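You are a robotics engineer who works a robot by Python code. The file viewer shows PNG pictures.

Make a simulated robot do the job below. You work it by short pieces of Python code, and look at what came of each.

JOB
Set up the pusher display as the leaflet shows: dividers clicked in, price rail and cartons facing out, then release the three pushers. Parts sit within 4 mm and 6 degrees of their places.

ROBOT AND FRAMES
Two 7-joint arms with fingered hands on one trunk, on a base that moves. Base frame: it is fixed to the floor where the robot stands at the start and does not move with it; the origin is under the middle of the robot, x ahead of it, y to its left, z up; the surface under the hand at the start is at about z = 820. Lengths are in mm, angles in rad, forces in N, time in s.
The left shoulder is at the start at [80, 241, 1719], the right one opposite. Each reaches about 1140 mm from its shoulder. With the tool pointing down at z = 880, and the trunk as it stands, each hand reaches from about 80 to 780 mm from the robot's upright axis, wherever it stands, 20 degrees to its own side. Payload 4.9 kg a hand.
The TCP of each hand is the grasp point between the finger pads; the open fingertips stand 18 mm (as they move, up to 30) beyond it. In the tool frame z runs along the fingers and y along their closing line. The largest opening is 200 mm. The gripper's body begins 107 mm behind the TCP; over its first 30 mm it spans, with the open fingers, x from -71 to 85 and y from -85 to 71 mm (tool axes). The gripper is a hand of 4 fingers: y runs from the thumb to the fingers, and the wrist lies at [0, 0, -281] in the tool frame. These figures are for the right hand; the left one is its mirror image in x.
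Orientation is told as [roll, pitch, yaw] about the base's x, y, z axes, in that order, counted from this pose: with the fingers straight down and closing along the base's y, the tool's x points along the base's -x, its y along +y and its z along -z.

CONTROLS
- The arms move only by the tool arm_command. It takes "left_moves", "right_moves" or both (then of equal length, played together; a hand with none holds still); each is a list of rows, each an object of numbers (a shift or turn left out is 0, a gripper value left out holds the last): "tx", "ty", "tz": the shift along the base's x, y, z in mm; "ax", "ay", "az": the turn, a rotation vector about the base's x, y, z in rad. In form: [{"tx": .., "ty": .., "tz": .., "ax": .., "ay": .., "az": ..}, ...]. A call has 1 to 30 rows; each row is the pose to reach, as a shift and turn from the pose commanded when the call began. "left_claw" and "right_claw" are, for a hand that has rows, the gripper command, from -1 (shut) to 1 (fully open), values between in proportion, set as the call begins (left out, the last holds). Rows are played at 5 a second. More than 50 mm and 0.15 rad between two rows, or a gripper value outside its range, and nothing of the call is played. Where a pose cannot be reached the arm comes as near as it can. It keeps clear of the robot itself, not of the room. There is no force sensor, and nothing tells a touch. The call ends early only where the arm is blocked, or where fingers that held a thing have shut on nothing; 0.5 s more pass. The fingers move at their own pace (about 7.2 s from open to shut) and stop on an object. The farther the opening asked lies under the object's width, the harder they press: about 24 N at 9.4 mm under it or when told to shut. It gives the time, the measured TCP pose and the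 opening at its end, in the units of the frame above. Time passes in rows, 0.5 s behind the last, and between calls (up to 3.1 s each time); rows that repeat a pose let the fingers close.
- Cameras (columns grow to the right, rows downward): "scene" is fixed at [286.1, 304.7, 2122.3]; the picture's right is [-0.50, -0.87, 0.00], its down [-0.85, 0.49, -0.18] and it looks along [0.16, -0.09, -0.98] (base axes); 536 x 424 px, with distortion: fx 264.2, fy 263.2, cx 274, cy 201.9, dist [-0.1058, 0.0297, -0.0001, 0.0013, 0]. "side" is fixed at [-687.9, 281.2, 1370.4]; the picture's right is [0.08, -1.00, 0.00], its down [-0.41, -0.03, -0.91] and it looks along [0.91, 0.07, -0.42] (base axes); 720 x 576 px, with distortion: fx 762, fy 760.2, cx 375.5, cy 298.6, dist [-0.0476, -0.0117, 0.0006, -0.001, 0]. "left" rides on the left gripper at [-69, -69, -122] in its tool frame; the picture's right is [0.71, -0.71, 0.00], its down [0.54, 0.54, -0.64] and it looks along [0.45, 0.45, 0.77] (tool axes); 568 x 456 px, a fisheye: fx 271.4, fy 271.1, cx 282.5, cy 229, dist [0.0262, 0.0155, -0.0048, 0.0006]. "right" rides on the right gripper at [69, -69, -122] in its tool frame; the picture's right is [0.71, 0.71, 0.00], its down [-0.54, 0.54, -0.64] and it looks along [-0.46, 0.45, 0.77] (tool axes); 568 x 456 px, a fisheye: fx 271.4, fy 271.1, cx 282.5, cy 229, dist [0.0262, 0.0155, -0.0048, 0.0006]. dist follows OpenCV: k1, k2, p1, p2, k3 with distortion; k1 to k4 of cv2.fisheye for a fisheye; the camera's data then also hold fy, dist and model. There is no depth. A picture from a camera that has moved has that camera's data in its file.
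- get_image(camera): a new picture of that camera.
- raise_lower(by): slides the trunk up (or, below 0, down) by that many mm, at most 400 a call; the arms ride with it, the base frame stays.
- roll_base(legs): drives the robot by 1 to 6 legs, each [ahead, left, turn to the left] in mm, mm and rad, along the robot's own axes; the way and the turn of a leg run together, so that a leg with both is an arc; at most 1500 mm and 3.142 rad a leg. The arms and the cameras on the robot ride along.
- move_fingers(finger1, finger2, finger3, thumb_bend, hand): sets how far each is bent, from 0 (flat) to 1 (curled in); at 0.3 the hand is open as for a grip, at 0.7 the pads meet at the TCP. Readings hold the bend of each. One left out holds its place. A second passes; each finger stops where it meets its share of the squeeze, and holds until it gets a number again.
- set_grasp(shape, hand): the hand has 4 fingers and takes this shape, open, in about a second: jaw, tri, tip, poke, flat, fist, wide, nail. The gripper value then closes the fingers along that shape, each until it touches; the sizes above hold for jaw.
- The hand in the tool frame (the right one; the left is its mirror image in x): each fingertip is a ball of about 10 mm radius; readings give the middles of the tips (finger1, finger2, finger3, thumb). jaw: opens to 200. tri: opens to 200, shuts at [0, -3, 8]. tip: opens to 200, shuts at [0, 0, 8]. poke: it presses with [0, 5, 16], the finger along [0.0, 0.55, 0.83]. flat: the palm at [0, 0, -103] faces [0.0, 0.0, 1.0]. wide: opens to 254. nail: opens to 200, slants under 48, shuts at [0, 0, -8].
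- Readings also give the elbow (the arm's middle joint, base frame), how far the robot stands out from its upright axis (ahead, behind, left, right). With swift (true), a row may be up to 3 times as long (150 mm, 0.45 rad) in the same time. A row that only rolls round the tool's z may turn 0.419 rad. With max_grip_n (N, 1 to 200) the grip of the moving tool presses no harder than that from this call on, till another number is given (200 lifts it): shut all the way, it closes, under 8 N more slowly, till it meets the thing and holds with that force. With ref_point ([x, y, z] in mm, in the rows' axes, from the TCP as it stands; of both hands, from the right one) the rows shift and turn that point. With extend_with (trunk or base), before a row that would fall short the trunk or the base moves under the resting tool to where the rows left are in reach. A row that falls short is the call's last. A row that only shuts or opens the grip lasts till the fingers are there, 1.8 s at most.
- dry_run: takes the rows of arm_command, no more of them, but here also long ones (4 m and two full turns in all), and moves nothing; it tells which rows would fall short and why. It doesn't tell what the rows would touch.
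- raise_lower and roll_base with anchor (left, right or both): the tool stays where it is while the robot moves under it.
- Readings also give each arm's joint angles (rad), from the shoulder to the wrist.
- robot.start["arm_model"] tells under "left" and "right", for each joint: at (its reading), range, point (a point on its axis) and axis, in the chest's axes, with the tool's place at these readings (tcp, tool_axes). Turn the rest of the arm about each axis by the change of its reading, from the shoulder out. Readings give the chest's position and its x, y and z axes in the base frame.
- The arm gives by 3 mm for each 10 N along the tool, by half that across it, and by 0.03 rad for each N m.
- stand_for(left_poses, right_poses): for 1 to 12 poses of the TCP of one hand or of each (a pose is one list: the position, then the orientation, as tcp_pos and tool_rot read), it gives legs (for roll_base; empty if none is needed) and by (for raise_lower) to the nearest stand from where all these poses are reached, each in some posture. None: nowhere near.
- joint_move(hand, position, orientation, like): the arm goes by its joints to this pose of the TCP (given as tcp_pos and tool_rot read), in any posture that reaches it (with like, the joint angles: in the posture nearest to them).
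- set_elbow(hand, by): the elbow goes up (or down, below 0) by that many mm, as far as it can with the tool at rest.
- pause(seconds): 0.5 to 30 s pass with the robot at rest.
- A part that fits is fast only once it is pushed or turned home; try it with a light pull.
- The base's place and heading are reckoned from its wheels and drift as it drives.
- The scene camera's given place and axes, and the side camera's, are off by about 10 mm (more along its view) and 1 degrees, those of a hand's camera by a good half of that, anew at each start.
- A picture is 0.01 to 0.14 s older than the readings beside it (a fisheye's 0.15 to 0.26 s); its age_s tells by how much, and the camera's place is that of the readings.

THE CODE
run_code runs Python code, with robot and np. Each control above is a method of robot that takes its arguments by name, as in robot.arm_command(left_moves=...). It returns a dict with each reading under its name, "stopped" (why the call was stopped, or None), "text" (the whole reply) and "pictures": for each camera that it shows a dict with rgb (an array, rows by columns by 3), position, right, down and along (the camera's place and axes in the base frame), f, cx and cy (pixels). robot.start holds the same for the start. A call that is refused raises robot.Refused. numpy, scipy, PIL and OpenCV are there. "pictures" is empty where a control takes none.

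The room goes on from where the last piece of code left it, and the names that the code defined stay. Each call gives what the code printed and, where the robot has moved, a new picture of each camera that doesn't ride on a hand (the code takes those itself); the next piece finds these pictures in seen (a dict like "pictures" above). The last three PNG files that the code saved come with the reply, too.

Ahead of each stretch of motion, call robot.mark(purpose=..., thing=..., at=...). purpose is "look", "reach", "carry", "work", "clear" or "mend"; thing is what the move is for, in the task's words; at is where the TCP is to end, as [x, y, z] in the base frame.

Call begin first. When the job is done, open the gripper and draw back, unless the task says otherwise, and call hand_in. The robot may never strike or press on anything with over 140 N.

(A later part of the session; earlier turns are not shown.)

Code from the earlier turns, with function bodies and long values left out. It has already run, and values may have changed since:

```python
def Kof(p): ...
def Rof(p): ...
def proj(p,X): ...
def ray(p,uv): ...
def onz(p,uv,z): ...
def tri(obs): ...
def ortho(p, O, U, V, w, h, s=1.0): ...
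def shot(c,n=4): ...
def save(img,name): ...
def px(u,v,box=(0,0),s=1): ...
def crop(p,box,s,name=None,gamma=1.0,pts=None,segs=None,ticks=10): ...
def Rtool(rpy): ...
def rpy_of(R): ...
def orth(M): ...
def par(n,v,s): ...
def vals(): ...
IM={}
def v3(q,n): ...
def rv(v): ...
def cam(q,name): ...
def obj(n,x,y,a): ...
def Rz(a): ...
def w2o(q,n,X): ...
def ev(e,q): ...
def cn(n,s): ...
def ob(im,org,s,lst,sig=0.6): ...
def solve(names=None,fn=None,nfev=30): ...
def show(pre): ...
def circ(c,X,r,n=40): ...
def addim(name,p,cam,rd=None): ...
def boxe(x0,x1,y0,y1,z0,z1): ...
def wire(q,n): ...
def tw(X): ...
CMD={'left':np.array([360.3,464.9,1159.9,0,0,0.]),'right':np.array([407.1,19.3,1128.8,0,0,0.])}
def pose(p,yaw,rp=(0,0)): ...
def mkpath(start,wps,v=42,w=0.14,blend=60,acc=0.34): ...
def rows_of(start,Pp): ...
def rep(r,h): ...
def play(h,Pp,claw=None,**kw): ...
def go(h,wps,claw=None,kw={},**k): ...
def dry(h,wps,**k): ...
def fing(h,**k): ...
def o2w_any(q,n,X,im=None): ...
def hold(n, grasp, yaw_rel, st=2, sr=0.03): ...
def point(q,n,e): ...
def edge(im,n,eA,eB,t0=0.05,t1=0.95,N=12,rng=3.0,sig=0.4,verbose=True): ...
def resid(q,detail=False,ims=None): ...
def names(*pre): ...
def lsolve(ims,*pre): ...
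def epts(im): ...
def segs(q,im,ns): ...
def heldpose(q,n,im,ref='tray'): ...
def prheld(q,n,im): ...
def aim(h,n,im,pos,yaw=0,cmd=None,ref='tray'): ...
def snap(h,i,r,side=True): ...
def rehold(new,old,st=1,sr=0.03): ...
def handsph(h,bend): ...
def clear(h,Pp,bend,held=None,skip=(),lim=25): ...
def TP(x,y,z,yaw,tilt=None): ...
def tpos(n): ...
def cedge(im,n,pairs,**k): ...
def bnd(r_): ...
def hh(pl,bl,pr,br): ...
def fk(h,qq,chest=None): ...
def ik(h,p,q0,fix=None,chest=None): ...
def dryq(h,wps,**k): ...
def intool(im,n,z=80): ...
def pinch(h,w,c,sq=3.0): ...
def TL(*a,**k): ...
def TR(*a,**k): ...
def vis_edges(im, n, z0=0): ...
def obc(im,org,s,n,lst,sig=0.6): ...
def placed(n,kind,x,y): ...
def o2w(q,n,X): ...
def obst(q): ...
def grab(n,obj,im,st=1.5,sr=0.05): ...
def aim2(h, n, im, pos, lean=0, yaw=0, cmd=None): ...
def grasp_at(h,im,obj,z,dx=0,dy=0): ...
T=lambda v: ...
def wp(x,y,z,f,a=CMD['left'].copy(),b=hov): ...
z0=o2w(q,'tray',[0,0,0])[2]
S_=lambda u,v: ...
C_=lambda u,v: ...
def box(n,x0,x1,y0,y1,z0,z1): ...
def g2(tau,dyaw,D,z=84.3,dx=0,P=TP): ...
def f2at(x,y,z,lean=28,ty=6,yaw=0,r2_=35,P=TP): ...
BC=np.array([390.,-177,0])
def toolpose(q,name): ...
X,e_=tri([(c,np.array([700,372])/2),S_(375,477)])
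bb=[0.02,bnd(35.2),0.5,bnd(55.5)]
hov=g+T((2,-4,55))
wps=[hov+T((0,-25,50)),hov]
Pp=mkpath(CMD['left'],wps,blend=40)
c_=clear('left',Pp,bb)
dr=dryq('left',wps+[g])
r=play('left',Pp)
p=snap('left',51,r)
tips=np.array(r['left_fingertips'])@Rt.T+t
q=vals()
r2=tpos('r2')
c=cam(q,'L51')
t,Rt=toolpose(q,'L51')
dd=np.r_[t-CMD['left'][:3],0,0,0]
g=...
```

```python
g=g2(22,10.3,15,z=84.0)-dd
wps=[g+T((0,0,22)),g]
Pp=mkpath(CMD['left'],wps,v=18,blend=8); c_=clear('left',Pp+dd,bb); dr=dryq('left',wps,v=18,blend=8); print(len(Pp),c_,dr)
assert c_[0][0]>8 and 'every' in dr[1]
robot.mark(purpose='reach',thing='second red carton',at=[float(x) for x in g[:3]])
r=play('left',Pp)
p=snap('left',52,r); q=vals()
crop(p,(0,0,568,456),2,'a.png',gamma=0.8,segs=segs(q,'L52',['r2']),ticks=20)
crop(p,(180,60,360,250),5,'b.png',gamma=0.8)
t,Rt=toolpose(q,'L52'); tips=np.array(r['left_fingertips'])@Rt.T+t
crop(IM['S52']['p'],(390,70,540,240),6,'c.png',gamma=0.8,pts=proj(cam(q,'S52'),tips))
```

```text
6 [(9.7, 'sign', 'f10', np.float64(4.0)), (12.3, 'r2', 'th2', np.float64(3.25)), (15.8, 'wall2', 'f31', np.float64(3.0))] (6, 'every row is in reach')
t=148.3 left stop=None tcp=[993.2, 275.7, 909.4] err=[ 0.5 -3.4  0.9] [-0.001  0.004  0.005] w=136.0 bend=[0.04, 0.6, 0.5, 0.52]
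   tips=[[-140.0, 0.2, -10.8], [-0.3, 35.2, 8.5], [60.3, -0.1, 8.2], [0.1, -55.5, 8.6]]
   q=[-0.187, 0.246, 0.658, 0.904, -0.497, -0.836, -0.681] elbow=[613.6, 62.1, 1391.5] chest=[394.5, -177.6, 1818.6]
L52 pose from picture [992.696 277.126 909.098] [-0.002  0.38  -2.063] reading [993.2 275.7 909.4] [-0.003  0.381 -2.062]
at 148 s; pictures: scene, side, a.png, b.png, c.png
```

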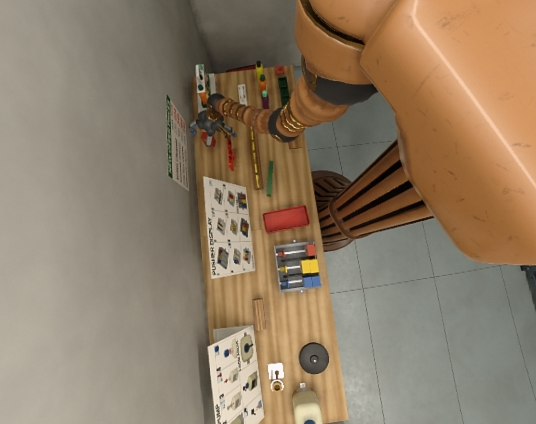

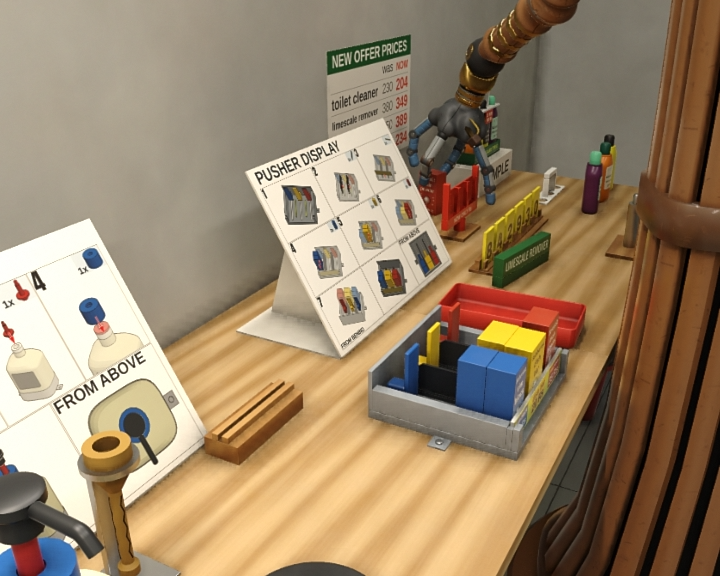

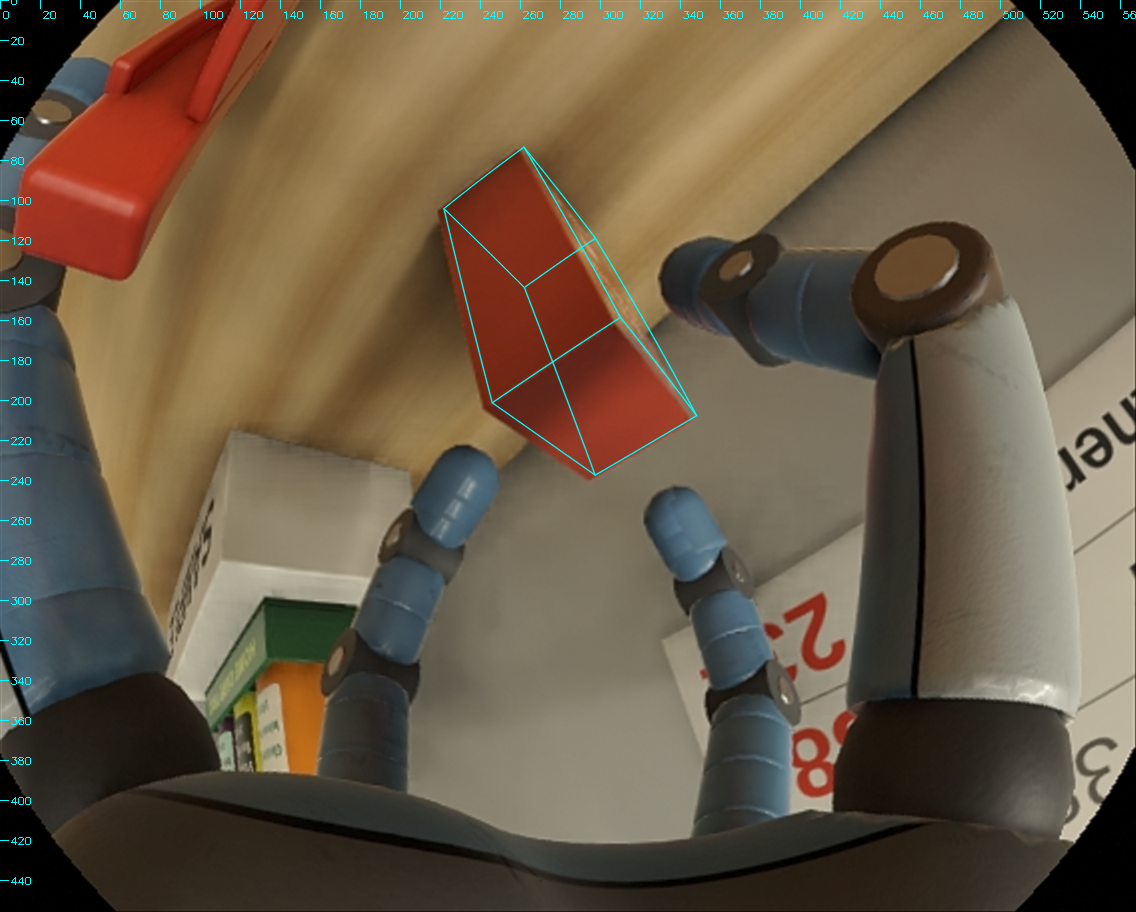

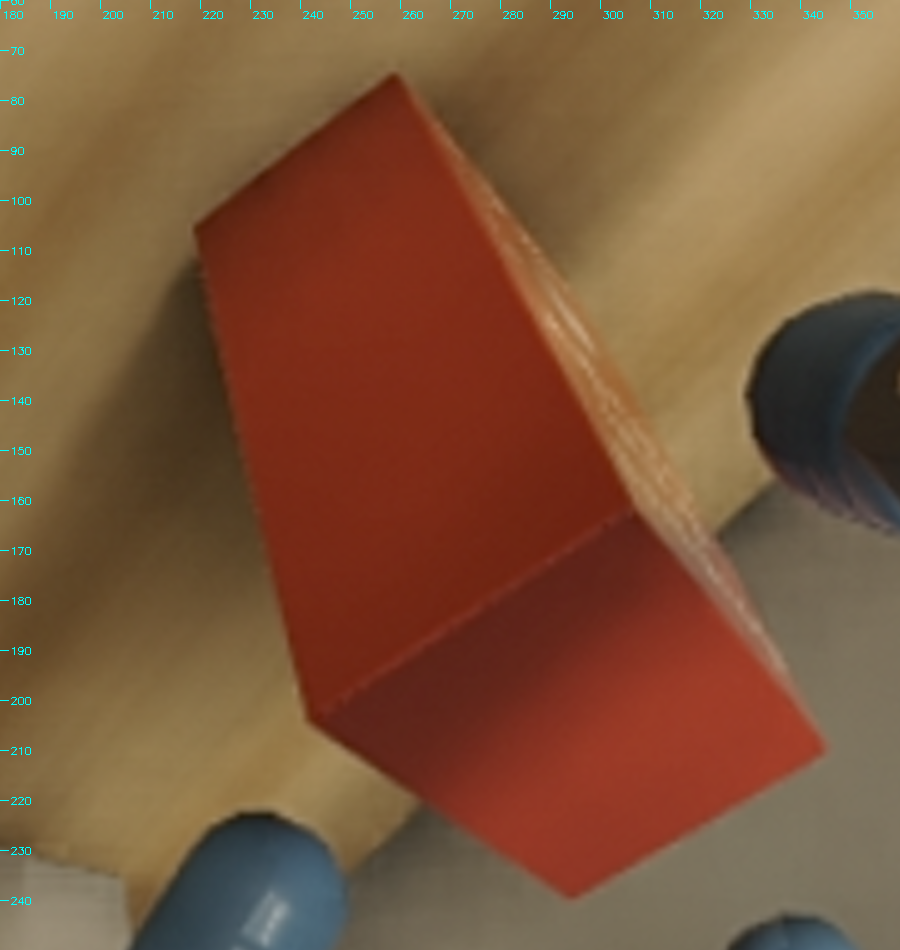

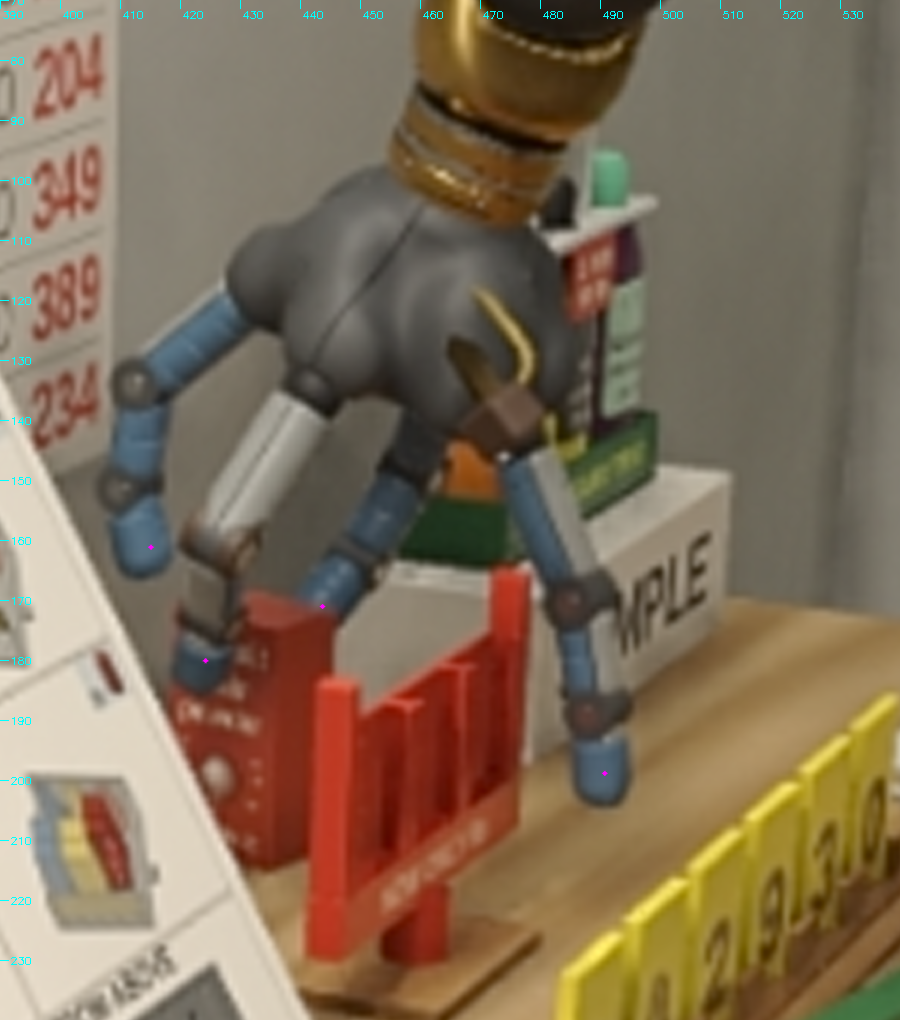

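```python
obc('L52',(180,60),5,'r2',[('+-0',398,72),('++0',192,229),('++h',306,721),('+-h',637,510),('--h',830,749),('-+h',571,901)])
lsolve(['L51','S51','L52'],'L51_','L52_','r2_','bs_'); q=vals()
t,Rt=toolpose(q,'L52'); tips=np.array(r['left_fingertips'])@Rt.T+t; tl_=w2o(q,'r2',tips); print(tl_.round(1))
a_,b_=tl_[3],tl_[1]; f=(0-a_[1])/(b_[1]-a_[1]); mid=a_+f*(b_-a_); cy=-55.5+f*(35.2+55.5); cosm=(b_[1]-a_[1])/np.linalg.norm(b_-a_); print(mid,cy,np.degrees(np.arccos(cosm)))
assert abs(mid[0])<4 and 79<mid[2]<87
half=(q['rd']/2+10)/cosm-3.3; print(half+cy,half-cy,bnd(half+cy))
assert half+cy>9
r=fing('left',finger2=bnd(half+cy),thumb_bend=bnd(half-cy))
p=snap('left',53,r); grab('hr2','r2','L52',st=2,sr=0.1); q=vals()
crop(p,(180,60,380,280),5,'a.png',gamma=0.8,segs=segs(q,'L53',['hr2@L53']))
```

```text
L51 rms 0.33 []
L52 rms 0.54 []
S51 rms 0.32 []
r2_x=981.8±2.2; r2_y=287.7±0.6; r2_a=-128.75°±0.47; bs_x=1.7±3.8; bs_y=-0.0±4.2; bs_a=0.04°±0.41; L51_t0=0.5±0.5; L51_r0=-0.04°±0.10; L51_t1=-0.8±0.5; L51_r1=0.00°±0.10; L51_t2=0.2±0.5; L51_r2=-0.01°±0.11; L52_t0=-0.5±0.5; L52_r0=0.03°±0.10; L52_t1=0.8±0.5; L52_r1=-0.03°±0.10; L52_t2=-1.1±0.3; L52_r2=0.01°±0.11
[[131.9  40.7  47.3]
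 [ -9.1  49.8  81.3]
 [-57.7   4.7 104.2]
 [  7.3 -39.4  81.5]]
[ 0.074  0.    81.419] -15.4234507701605 10.426166928731991
9.28448926784058 40.13139080816158 0.7028620429286376
t=149.6 left stop=None tcp=[992.8, 275.8, 909.3] err=[ 0.1 -3.3  0.8] [-0.004  0.004  0.003] w=131.9 bend=[0.04, 0.68, 0.5, 0.57]
   tips=[[-140.0, 0.2, -10.8], [-0.1, 14.2, 8.2], [60.3, -0.1, 8.2], [0.2, -43.0, 8.3]]
   q=[-0.187, 0.246, 0.658, 0.904, -0.497, -0.836, -0.681] elbow=[613.6, 62.1, 1391.5] chest=[394.4, -177.6, 1818.6]
L53 pose from picture [992.245 277.203 909.016] [-0.002  0.38  -2.063] reading [992.8 275.8 909.3] [-0.002  0.378 -2.063]
at 150 s; pictures: scene, side, a.png
```

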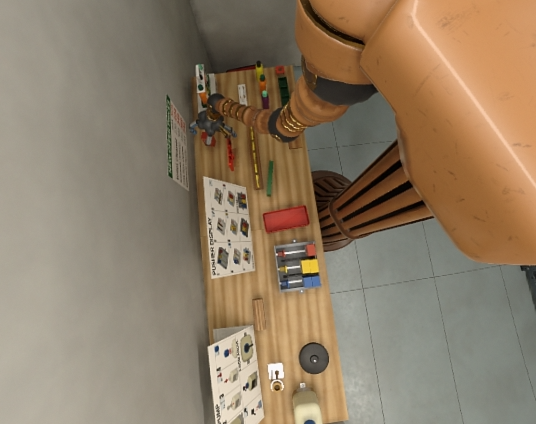

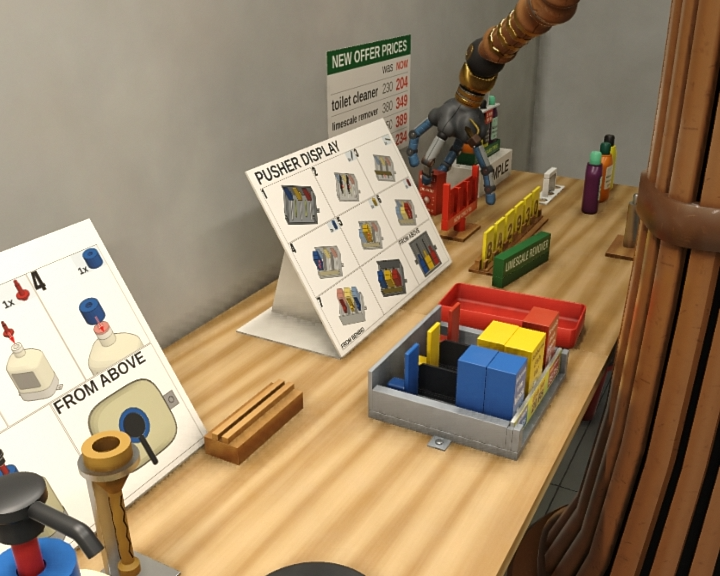

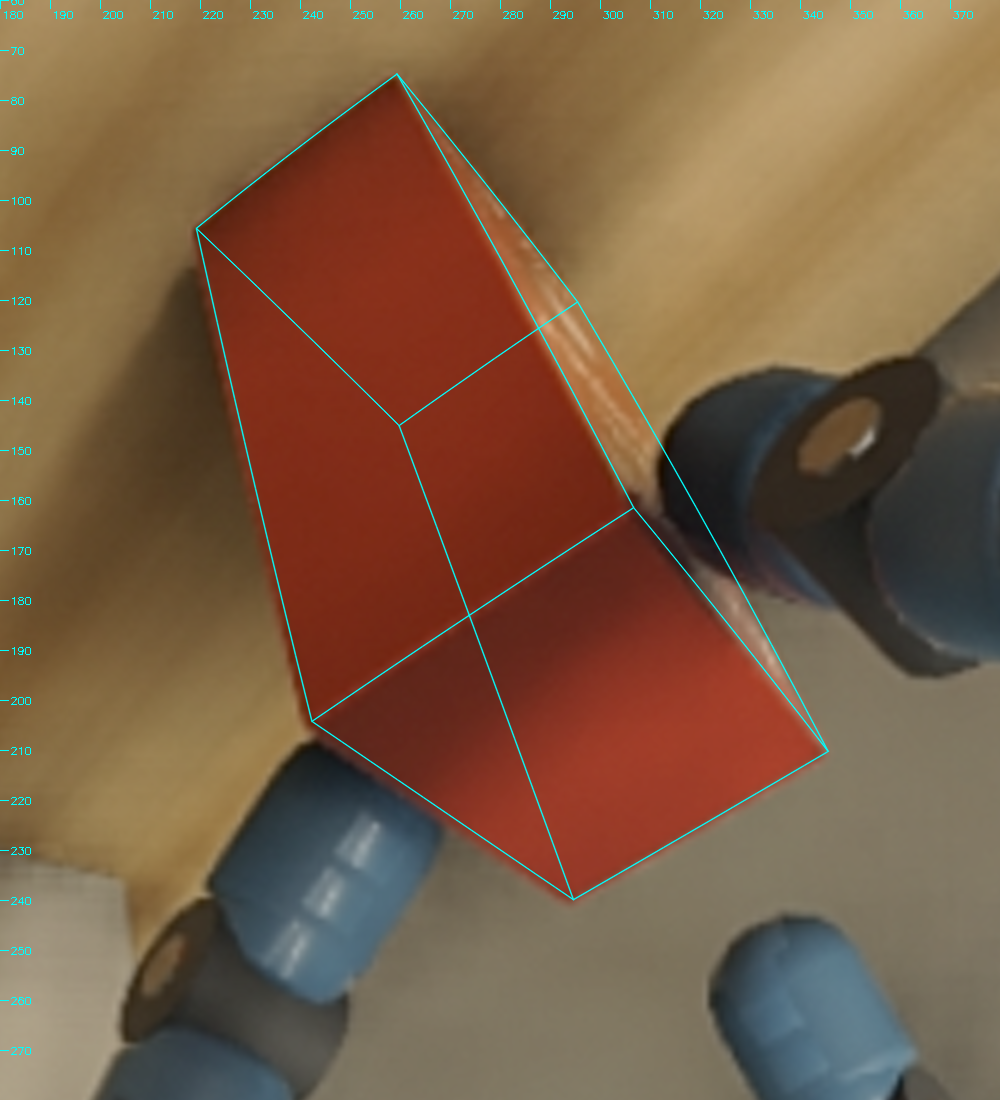

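```python
ri=robot.get_image(camera='left'); print(ri['text'][:700])
bh_=[0.02,bnd(10),0.5,bnd(41)]
t,Rt=toolpose(q,'L52'); dd=np.r_[t-CMD['left'][:3],0,0,0]
hov=aim2('left','hr2','L52',[68,-20,64],lean=15.5); print(hov,CMD['left'],tw(hov[:3]),tw(CMD['left'][:3]))
def wp(x,y,z,f,a=CMD['left'].copy(),b=hov):
    return np.r_[TP(x,y,z,0)[:3],a[3:]+(b[3:]-a[3:])*f]
s0=tw(CMD['left'][:3]); h0=tw(hov[:3])
wps=[wp(s0[0]+4,s0[1]-4,135,0),wp(s0[0]+10,320,265,0.03),wp(480,110,270,0.45),wp(h0[0]+40,h0[1]+3,205,0.97),hov]
kw=dict(blend=[20,60,100,25],v=46)
Pp=mkpath(CMD['left'],wps,**kw)
print(len(Pp),clear('left',Pp+dd,bh_,held='hr2',lim=40),dryq('left',wps,**kw))
crop(ri['pictures']['left'],(180,60,380,280),5,'a.png',gamma=0.8,segs=segs(q,'L53',['hr2@L53']))
```

```text
taken
[263.523 215.623 969.698  -0.292   0.418  -0.338] [992.658 279.135 908.468   0.      0.384  -2.065] [ 66.6  20.6 150.9] [711.8 366.1  89.6]
23 [(11.3, 'div2', 'held', np.float64(22.0)), (12.2, 'sign', 'f10', np.float64(0.0)), (12.3, 'R1', 'held', np.float64(22.0)), (15.4, 'table', 'held', np.float64(0.0)), (16.5, 'Y2', 'held', np.float64(22.0)), (17.4, 'wall2', 'f31', np.float64(0.0)), (21.0, 'wallR', 'held', np.float64(22.0)), (23.4, 'Y1', 'held', np.float64(22.0)), (27.4, 'wall', 'f31', np.float64(0.0))] (23, 'every row is in reach')
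at 150 s; pictures: scene, side, a.png
```

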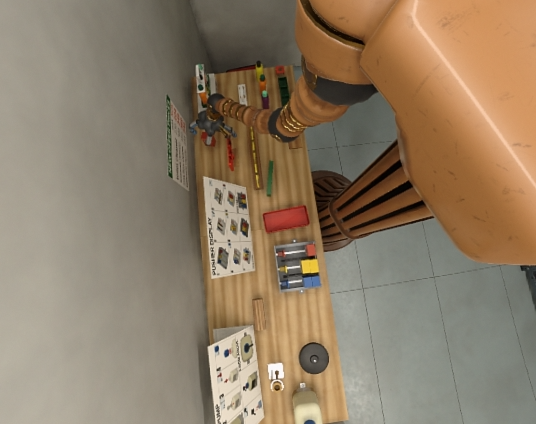

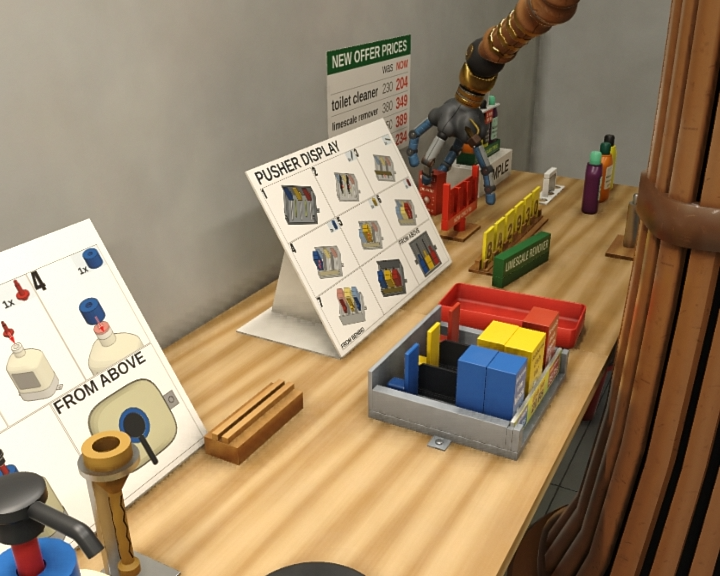

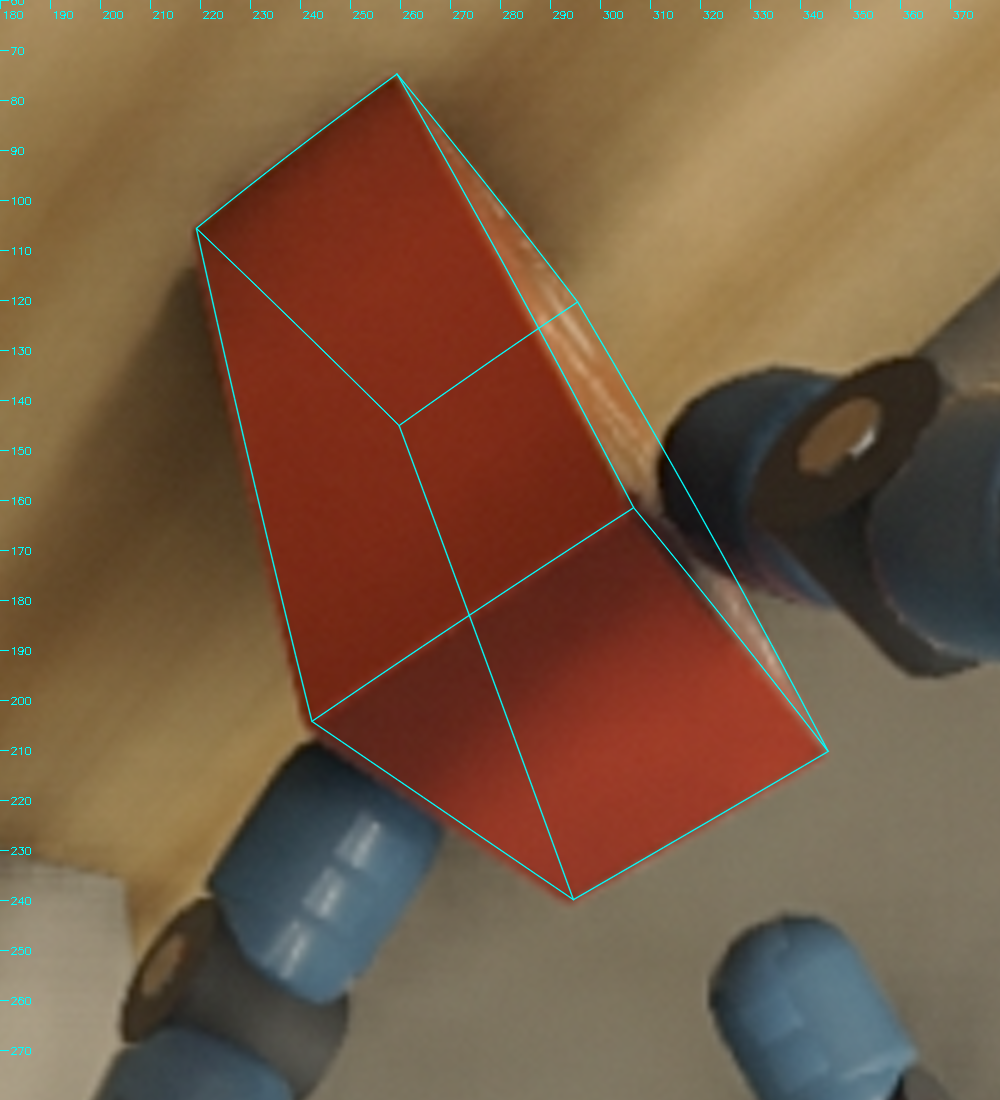

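```python
r=robot.pause(seconds=0.5); rep(r,'left')
p=snap('left',54,r); q=vals()
crop(p,(180,60,380,280),5,'a.png',gamma=0.8,segs=segs(q,'L54',['hr2@L54']))
crop(p,(180,60,380,280),5,'b.png',gamma=0.8)
```

```text
t=150.1 left stop=None tcp=[993.5, 275.4, 909.9] err=[ 0.8 -3.7  1.4] [-0.     0.003  0.003] w=132.3 bend=[0.04, 0.7, 0.5, 0.57]
   tips=[[-140.0, 0.2, -10.8], [0.0, 9.3, 8.1], [60.3, -0.1, 8.2], [-0.1, -42.8, 9.3]]
   q=[-0.187, 0.246, 0.658, 0.904, -0.497, -0.836, -0.681] elbow=[613.6, 62.1, 1391.5] chest=[394.4, -177.8, 1818.6]
L54 pose from picture [992.944 276.861 909.613] [-0.001  0.38  -2.063] reading [993.5 275.4 909.9] [-0.003  0.382 -2.064]
at 150 s; pictures: scene, side, a.png, b.png
```

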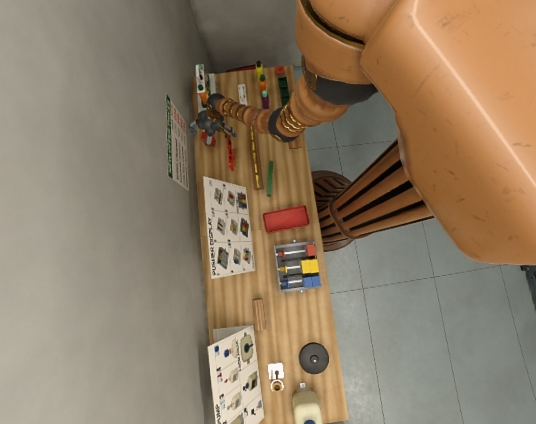

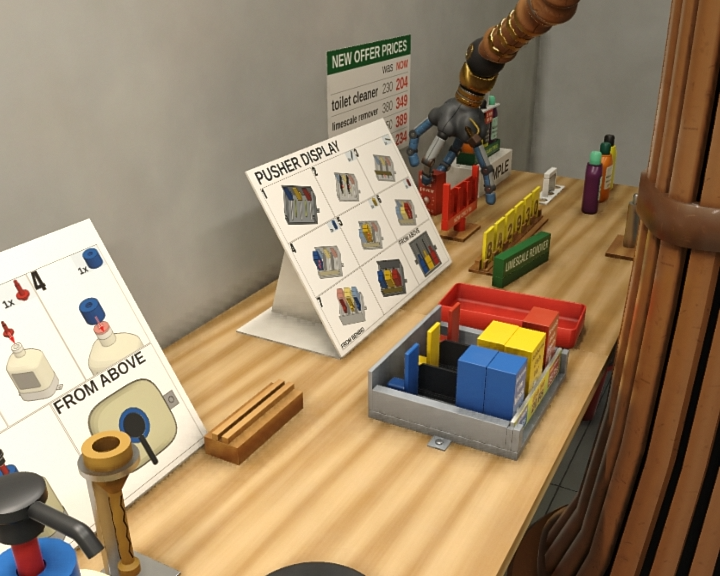

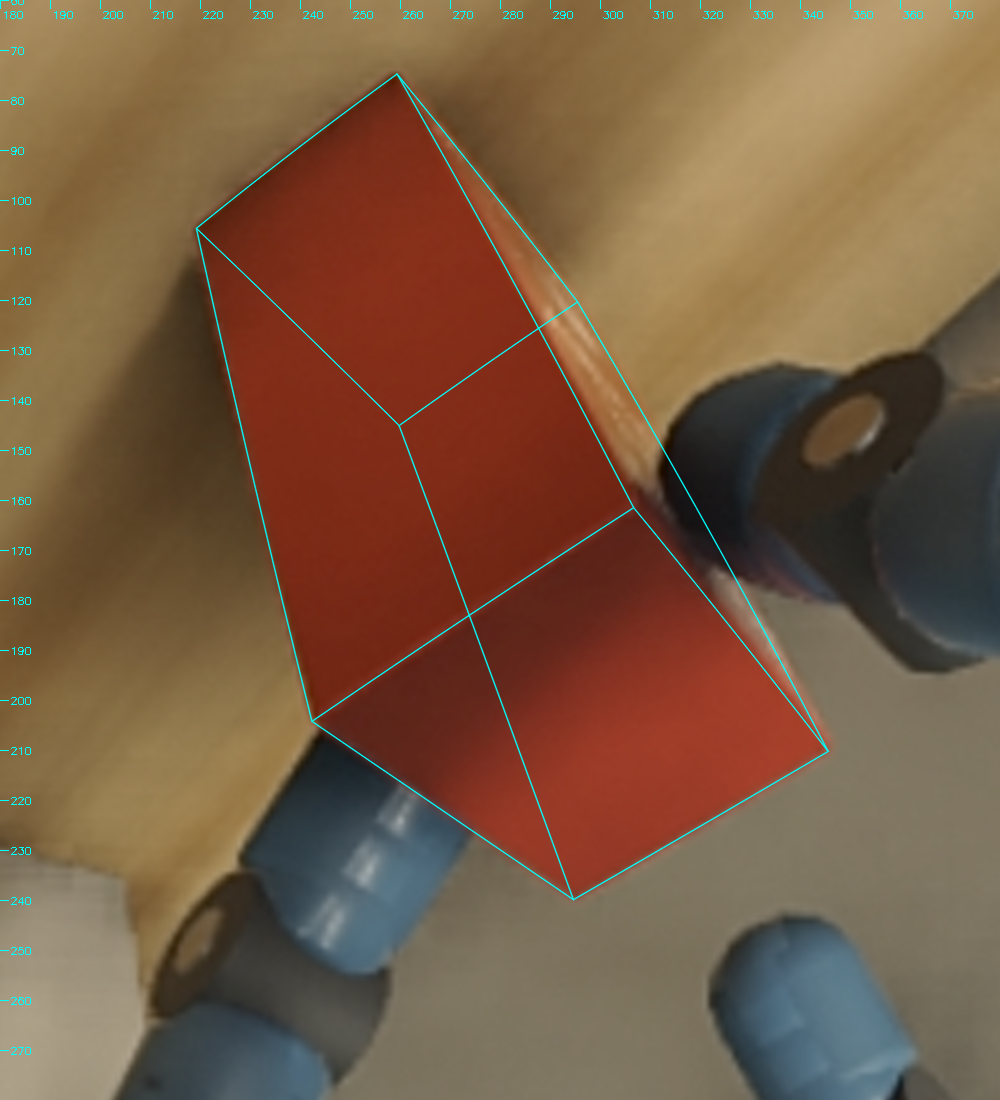

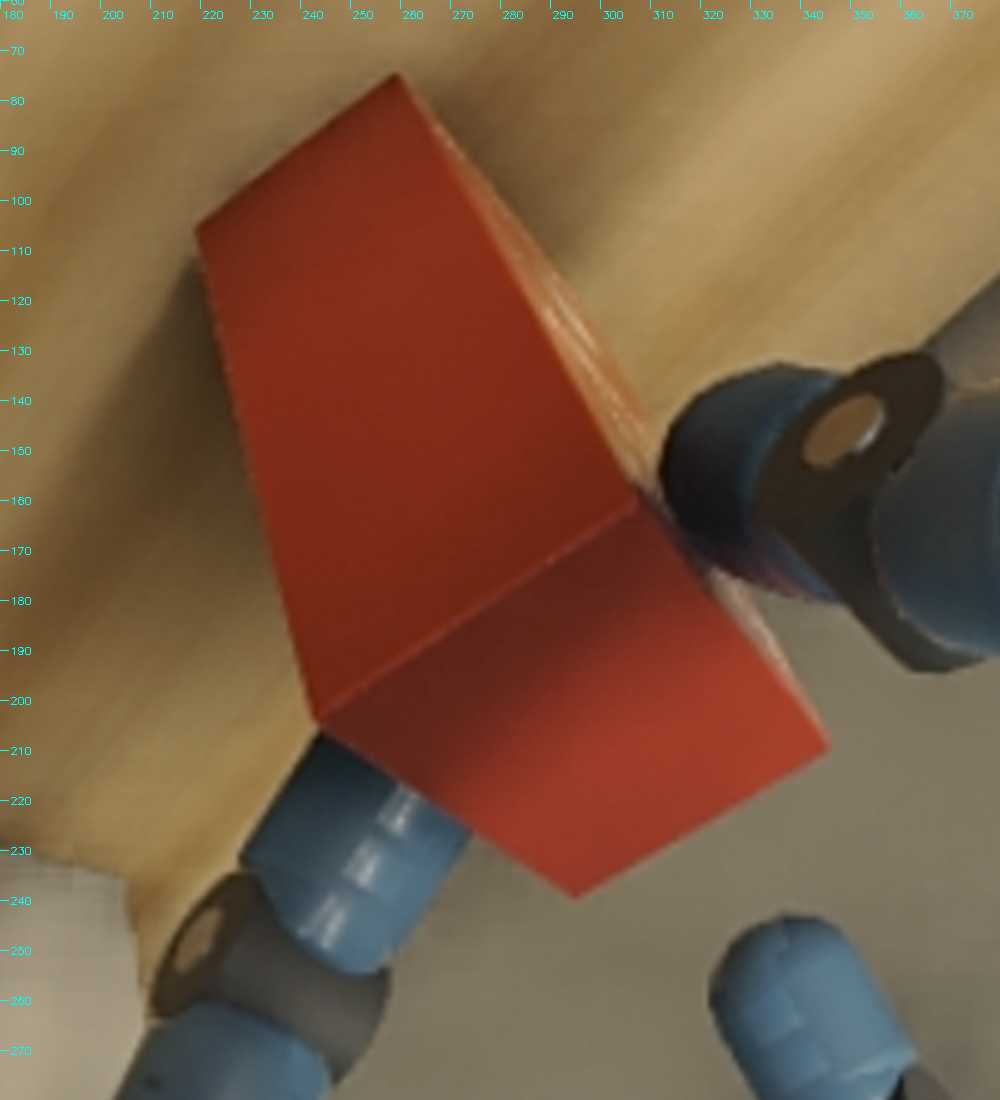

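```python
hov=aim2('left','hr2','L52',[68.5,-18,67],lean=15.5); h0=tw(hov[:3])
wps=[wp(s0[0]+4,s0[1]-4,135,0),wp(s0[0]+10,320,265,0.03),wp(480,110,270,0.45),wp(h0[0]+40,h0[1]+3,208,0.97),hov]
kw=dict(blend=[20,60,100,25],v=42,acc=0.25)
Pp=mkpath(CMD['left'],wps,**kw); c_=clear('left',Pp+dd,bh_,held='hr2'); dr=dryq('left',wps,**kw); print(len(Pp),c_,dr)
assert c_[0][0]>9 and 'every' in dr[1] and len(Pp)<=30
robot.mark(purpose='carry',thing='second red carton',at=[float(x) for x in hov[:3]+T((0,-11,-55))[:3]])
r=play('left',Pp)
p=snap('left',55,r); addim('C55',shot('scene'),'scene'); q=vals()
crop(p,(0,0,568,456),2,'a.png',gamma=0.8,segs=segs(q,'L55',['tray','hr2@L55','R1','Y1','Y2']),ticks=20)
crop(p,(180,0,460,280),4,'b.png',gamma=0.8)
crop(IM['S55']['p'],(440,240,590,400),6,'c.png',gamma=0.8)
```

```text
27 [(9.9, 'table', 'held', np.float64(0.0)), (11.4, 'sign', 'f10', np.float64(0.0)), (14.1, 'div2', 'held', np.float64(26.0)), (14.3, 'R1', 'held', np.float64(26.0)), (16.9, 'wall2', 'f31', np.float64(0.0)), (17.0, 'Y2', 'held', np.float64(26.0)), (23.9, 'wallR', 'held', np.float64(26.0)), (24.9, 'Y1', 'held', np.float64(26.0))] (27, 'every row is in reach')
t=156.5 left stop=None tcp=[264.7, 214.6, 973.6] err=[-0.1 -2.7  0.9] [-0.002 -0.003 -0.004] w=131.6 bend=[0.04, 0.68, 0.5, 0.57]
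   tips=[[-140.0, 0.2, -10.8], [0.2, 10.9, 10.0], [60.3, -0.1, 8.2], [0.0, -41.2, 7.1]]
   q=[0.044, -0.866, 0.442, 1.686, 0.276, -1.4, 0.747] elbow=[154.6, 67.1, 1502.7] chest=[390.2, -178.1, 1818.9]
L55 pose from picture [266.049 216.42  972.871] [-0.292  0.414 -0.342] reading [264.7 214.6 973.6] [-0.293  0.414 -0.342]
at 157 s; pictures: scene, side, a.png, b.png, c.png
```

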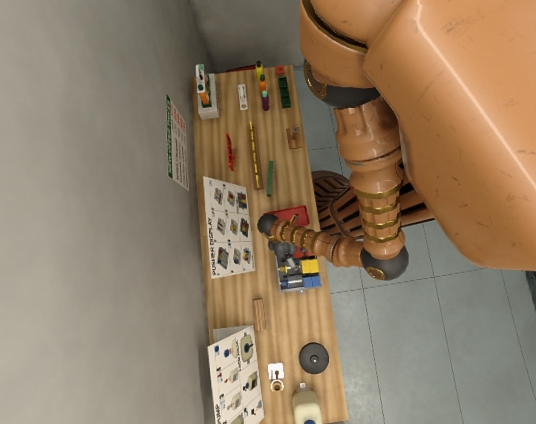

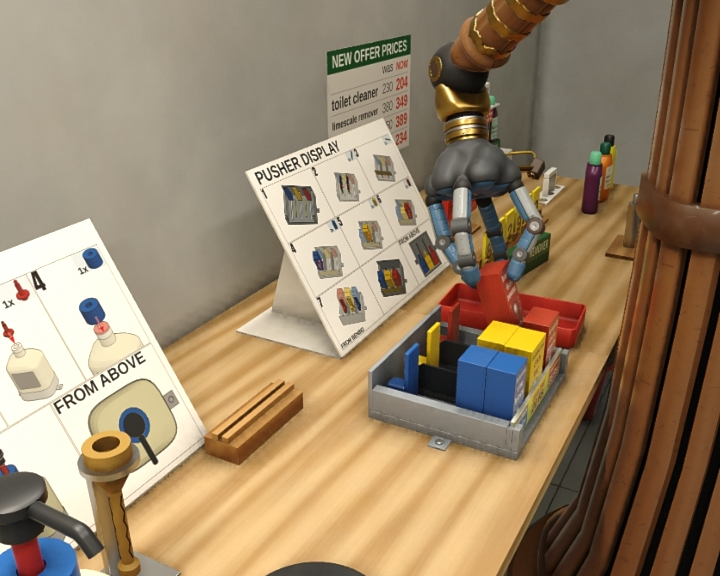

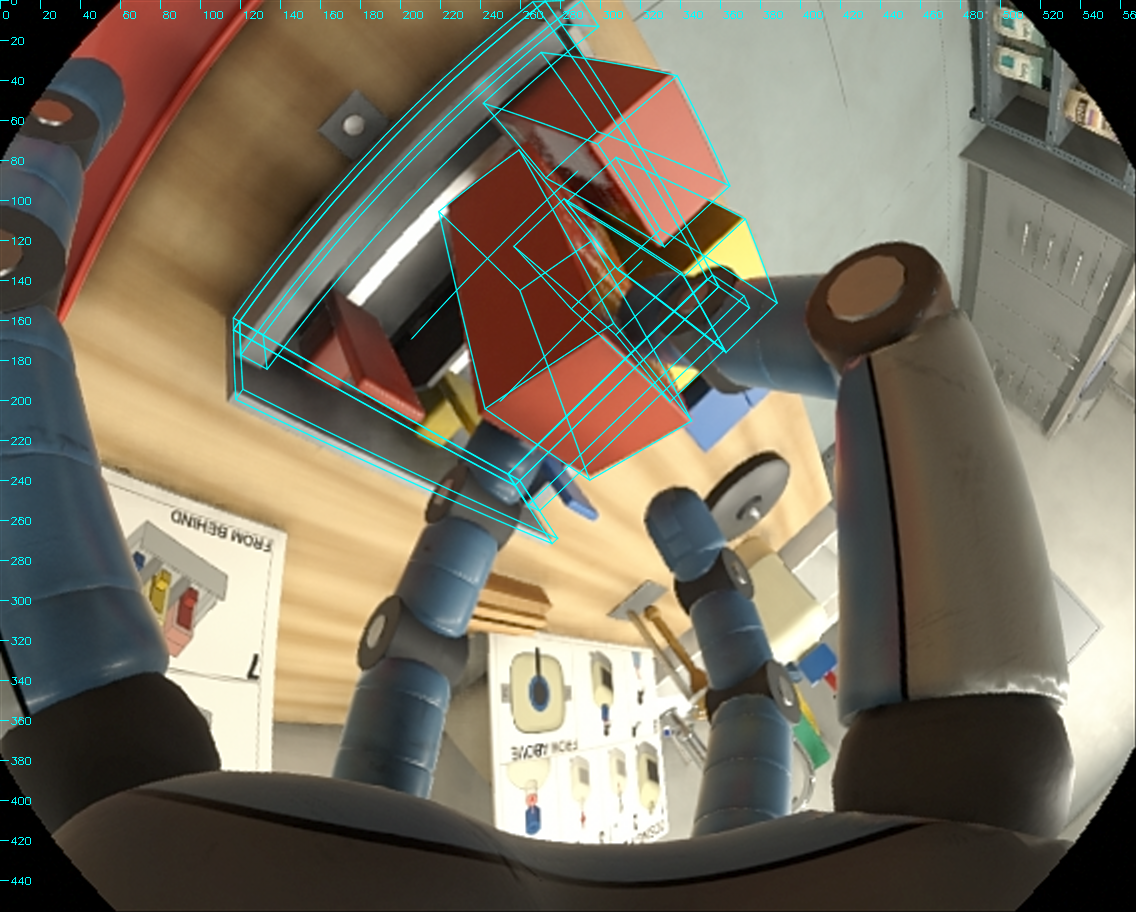

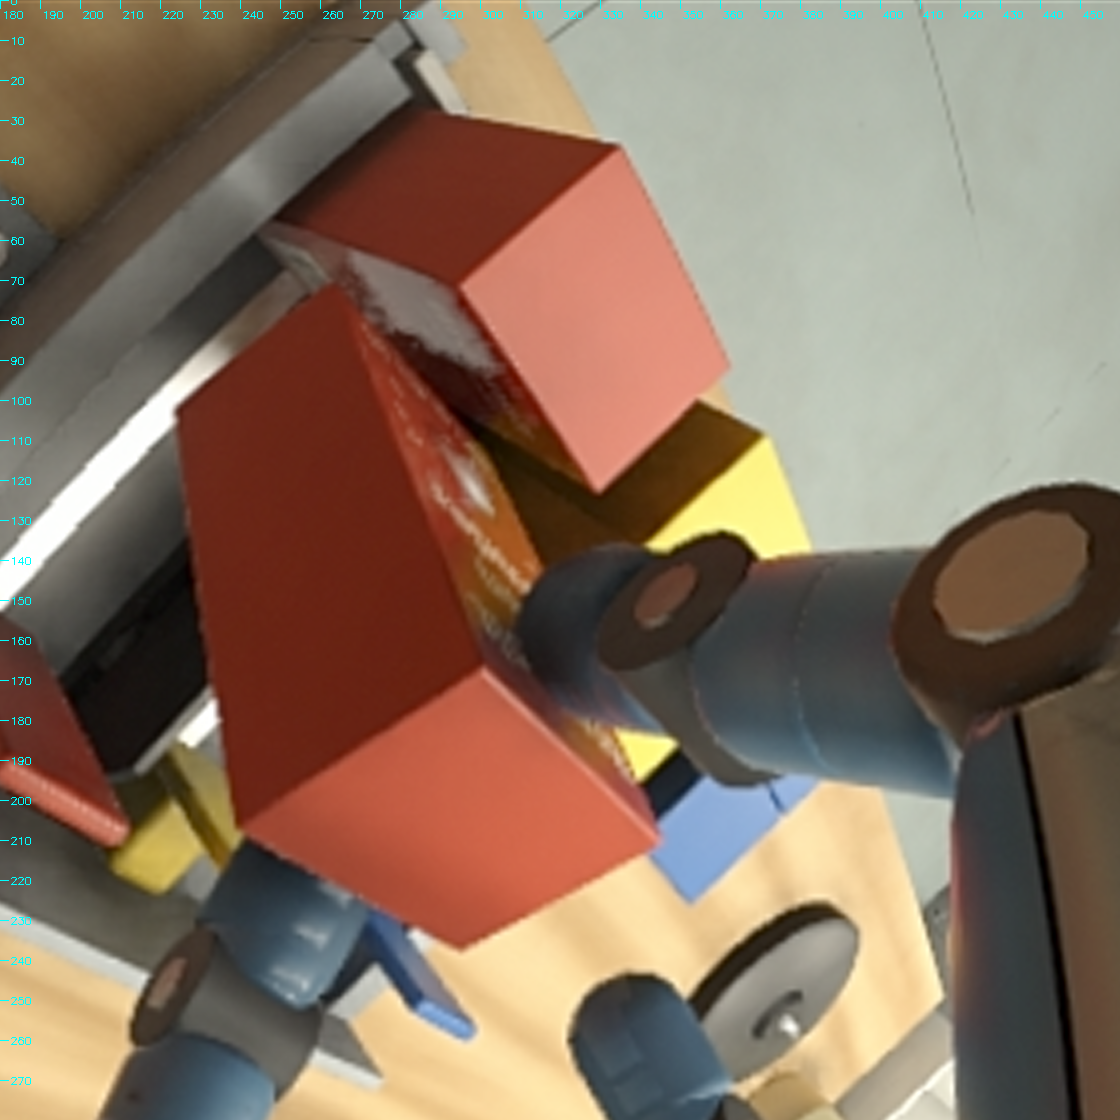

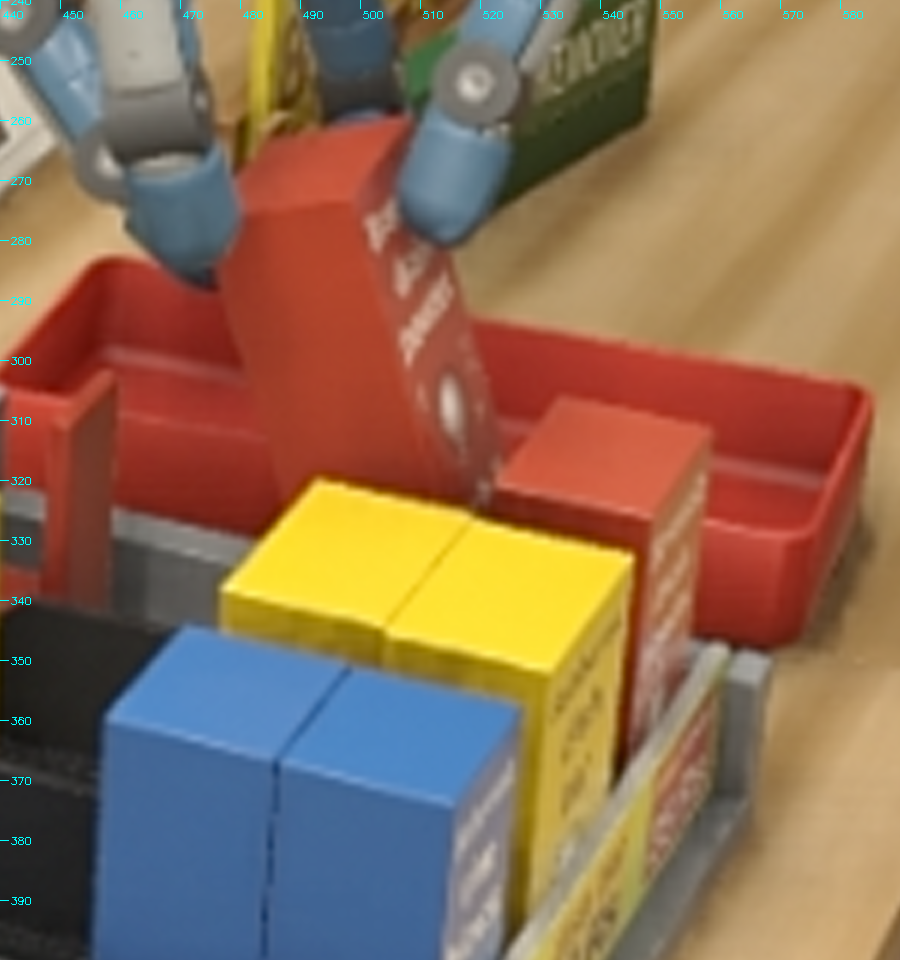

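```python
obc('L55',(180,0),4,'hr2@L55',[('+-h',483,666),('--h',663,842),('-+h',463,950),('++h',241,832),('+-0',340,281),('++0',173,411)])
obc('L55',(180,0),4,'R1',[('++h',459,288),('-+h',599,495),('--h',732,365),('+-h',621,144)])
obc('L55',(180,0),4,'Y1',[('+-h',766,433)]); obc('L55',(180,0),4,'B2',[('-+h',693,905)])
obc('S55',(440,240),6,'hr2@L55',[('--h',356,200),('+-h',409,116)],sig=0.9)
obc('S55',(440,240),6,'R1',[('--h',652,516),('+-h',714,428),('++h',561,396),('-+h',494,480)])
lsolve(['L55','S55'],'L55_','hr2_','bs_','R1_')
cedge('L55','hr2@L55',['+-0 ++0','++0 ++h 0.1 0.9','--h -+h'])
cedge('S55','hr2@L55',['+-0 +-h 0.45 0.65','-+0 -+h 0.2 0.7'])
for e in [('W,-D,hs','W,D,hs'),('W-ts,-D,hs','W-ts,D,hs')]: edge('L55','tray',*e,t0=0.3,t1=0.8,N=6)
edge('L55','tray','-W,D,hB','W,D,hB',t0=0.6,t1=0.95,N=5)
lsolve(['L55','S55'],'L55_','hr2_','bs_','R1_'); q=vals(); prheld(q,'hr2','L55'); print(tpos('R1'))
crop(IM['L55']['p'],(100,0,400,290),4,'a.png',gamma=0.7,segs=segs(q,'L55',['tray','hr2@L55','R1']),ticks=20)
crop(IM['S55']['p'],(440,240,590,400),6,'b.png',gamma=0.8,segs=segs(q,'S55',['hr2@L55','R1','Y1','Y2']))
```

```text
L55 rms 43.25 [('hr2@L55', '(0.5*rw,-0.5*rd,0)', array([-2. ,  0.9])), ('R1', '(0.5*rw,0.5*rd,rh)', array([20. , -1.3])), ('R1', '(-0.5*rw,0.5*rd,rh)', array([-50.7, -83.2])), ('R1', '(-0.5*rw,-0.5*rd,rh)', array([-61.2, -81.4])), ('R1', '(0.5*rw,-0.5*rd,rh)', array([-0.3,  7.2])), ('Y1', '(0.5*yw,-0.5*yd,yh)', array([95.9, 79.3])), ('B2', '(-0.5*bw,0.5*bd,bh)', array([95.2,  4.2]))]
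S55 rms 42.97 [('hr2@L55', '(-0.5*rw,-0.5*rd,rh)', array([ 15.9, -82.4])), ('hr2@L55', '(0.5*rw,-0.5*rd,rh)', array([ 18. , -75.1])), ('R1', '(-0.5*rw,-0.5*rd,rh)', array([ 24.1, -54.9])), ('R1', '(0.5*rw,-0.5*rd,rh)', array([  9.8, -29.8])), ('R1', '(0.5*rw,0.5*rd,rh)', array([ 15. , -27.4])), ('R1', '(-0.5*rw,0.5*rd,rh)', array([ 30.8, -51.6]))]
R1_t0=-6.7±0.9; R1_r0=0.24°±0.11; R1_t1=9.5±0.8; R1_r1=0.15°±0.11; R1_t2=-3.8±0.9; R1_r2=0.01°±0.11; R1_x=229.7±3.0; R1_y=135.8±3.0; R1_a=-23.19°±2.86; bs_x=315.7±2.6; bs_y=-74.2±1.7; bs_a=-8.02°±0.37; hr2_t0=1.6±0.3; hr2_r0=5.53°±0.32; hr2_t1=1.9±0.3; hr2_r1=-0.12°±0.27; hr2_t2=3.4±0.6; hr2_r2=-1.91°±0.30; L55_t0=1.8±0.6; L55_r0=-0.04°±0.11; L55_t1=-0.2±0.6; L55_r1=0.28°±0.11; L55_t2=-0.5±0.6; L55_r2=0.12°±0.11
L55 hr2@L55 (0.5*rw,-0.5*rd,0) | (0.5*rw,0.5*rd,0) 5 [2.3 1.3 1.  1.1 1. ]
L55 hr2@L55 (0.5*rw,0.5*rd,0) | (0.5*rw,0.5*rd,rh) 5 [1.2 1.7 1.7 1.9 1.5]
L55 hr2@L55 (-0.5*rw,-0.5*rd,rh) | (-0.5*rw,0.5*rd,rh) 5 [-0.3 -0.3 -0.3 -0.3 -0.2]
S55 hr2@L55 (0.5*rw,-0.5*rd,0) | (0.5*rw,-0.5*rd,rh) 1 [0.9]
S55 hr2@L55 (-0.5*rw,0.5*rd,0) | (-0.5*rw,0.5*rd,rh) 4 [0.1 1.3 0.1 1.9]
L55 tray W,-D,hs | W,D,hs 0 []
L55 tray W-ts,-D,hs | W-ts,D,hs 3 [2.8 0.3 0.1]
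L55 tray -W,D,hB | W,D,hB 3 [ 2.4 -0.4 -1.7]
L55 rms 43.18 [('hr2@L55', '(0.5*rw,-0.5*rd,0)', array([-3.2,  0.3])), ('R1', '(0.5*rw,0.5*rd,rh)', array([19.6, -1.1])), ('R1', '(-0.5*rw,0.5*rd,rh)', array([-51.2, -83. ])), ('R1', '(-0.5*rw,-0.5*rd,rh)', array([-61.7, -81.3])), ('R1', '(0.5*rw,-0.5*rd,rh)', array([-0.7,  7.3])), ('Y1', '(0.5*yw,-0.5*yd,yh)', array([95.5, 79.1])), ('B2', '(-0.5*bw,0.5*bd,bh)', array([94.9,  4. ]))]
L55 edges rms 0.9 [('tray', 'W-ts,-D,hs', 'W-ts,D,hs', array([-2.3,  0.1,  0.3])), ('tray', '-W,D,hB', 'W,D,hB', array([-2.5,  0.2,  1.5]))]
S55 rms 43.25 [('hr2@L55', '(-0.5*rw,-0.5*rd,rh)', array([ 16.7, -82.9])), ('hr2@L55', '(0.5*rw,-0.5*rd,rh)', array([ 18.8, -75.6])), ('R1', '(-0.5*rw,-0.5*rd,rh)', array([ 24.4, -55. ])), ('R1', '(0.5*rw,-0.5*rd,rh)', array([ 10.1, -29.9])), ('R1', '(0.5*rw,0.5*rd,rh)', array([ 15.3, -27.5])), ('R1', '(-0.5*rw,0.5*rd,rh)', array([ 31. , -51.7]))]
S55 edges rms 0.76 [('hr2@L55', '(-0.5*rw,0.5*rd,0)', '(-0.5*rw,0.5*rd,rh)', array([ 0.6, -0.5,  0.7, -1.1]))]
R1_t0=-7.2±0.8; R1_r0=0.23°±0.11; R1_t1=9.2±0.6; R1_r1=0.16°±0.11; R1_t2=-3.3±0.8; R1_r2=0.01°±0.11; R1_x=229.7±3.0; R1_y=135.8±3.0; R1_a=-23.19°±2.86; bs_x=314.3±2.3; bs_y=-75.2±1.0; bs_a=-8.12°±0.19; hr2_t0=1.0±0.2; hr2_r0=5.31°±0.26; hr2_t1=1.6±0.2; hr2_r1=-0.31°±0.19; hr2_t2=2.2±0.4; hr2_r2=-2.07°±0.29; L55_t0=1.8±0.6; L55_r0=-0.03°±0.11; L55_t1=-0.2±0.6; L55_r1=0.35°±0.10; L55_t2=-0.3±0.5; L55_r2=0.11°±0.11
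hr2 in tray [429.21  67.48  73.26] [-19.63   0.34  -4.49]
[ 66.9 -66.1   0. ]
at 157 s; pictures: a.png, b.png
```

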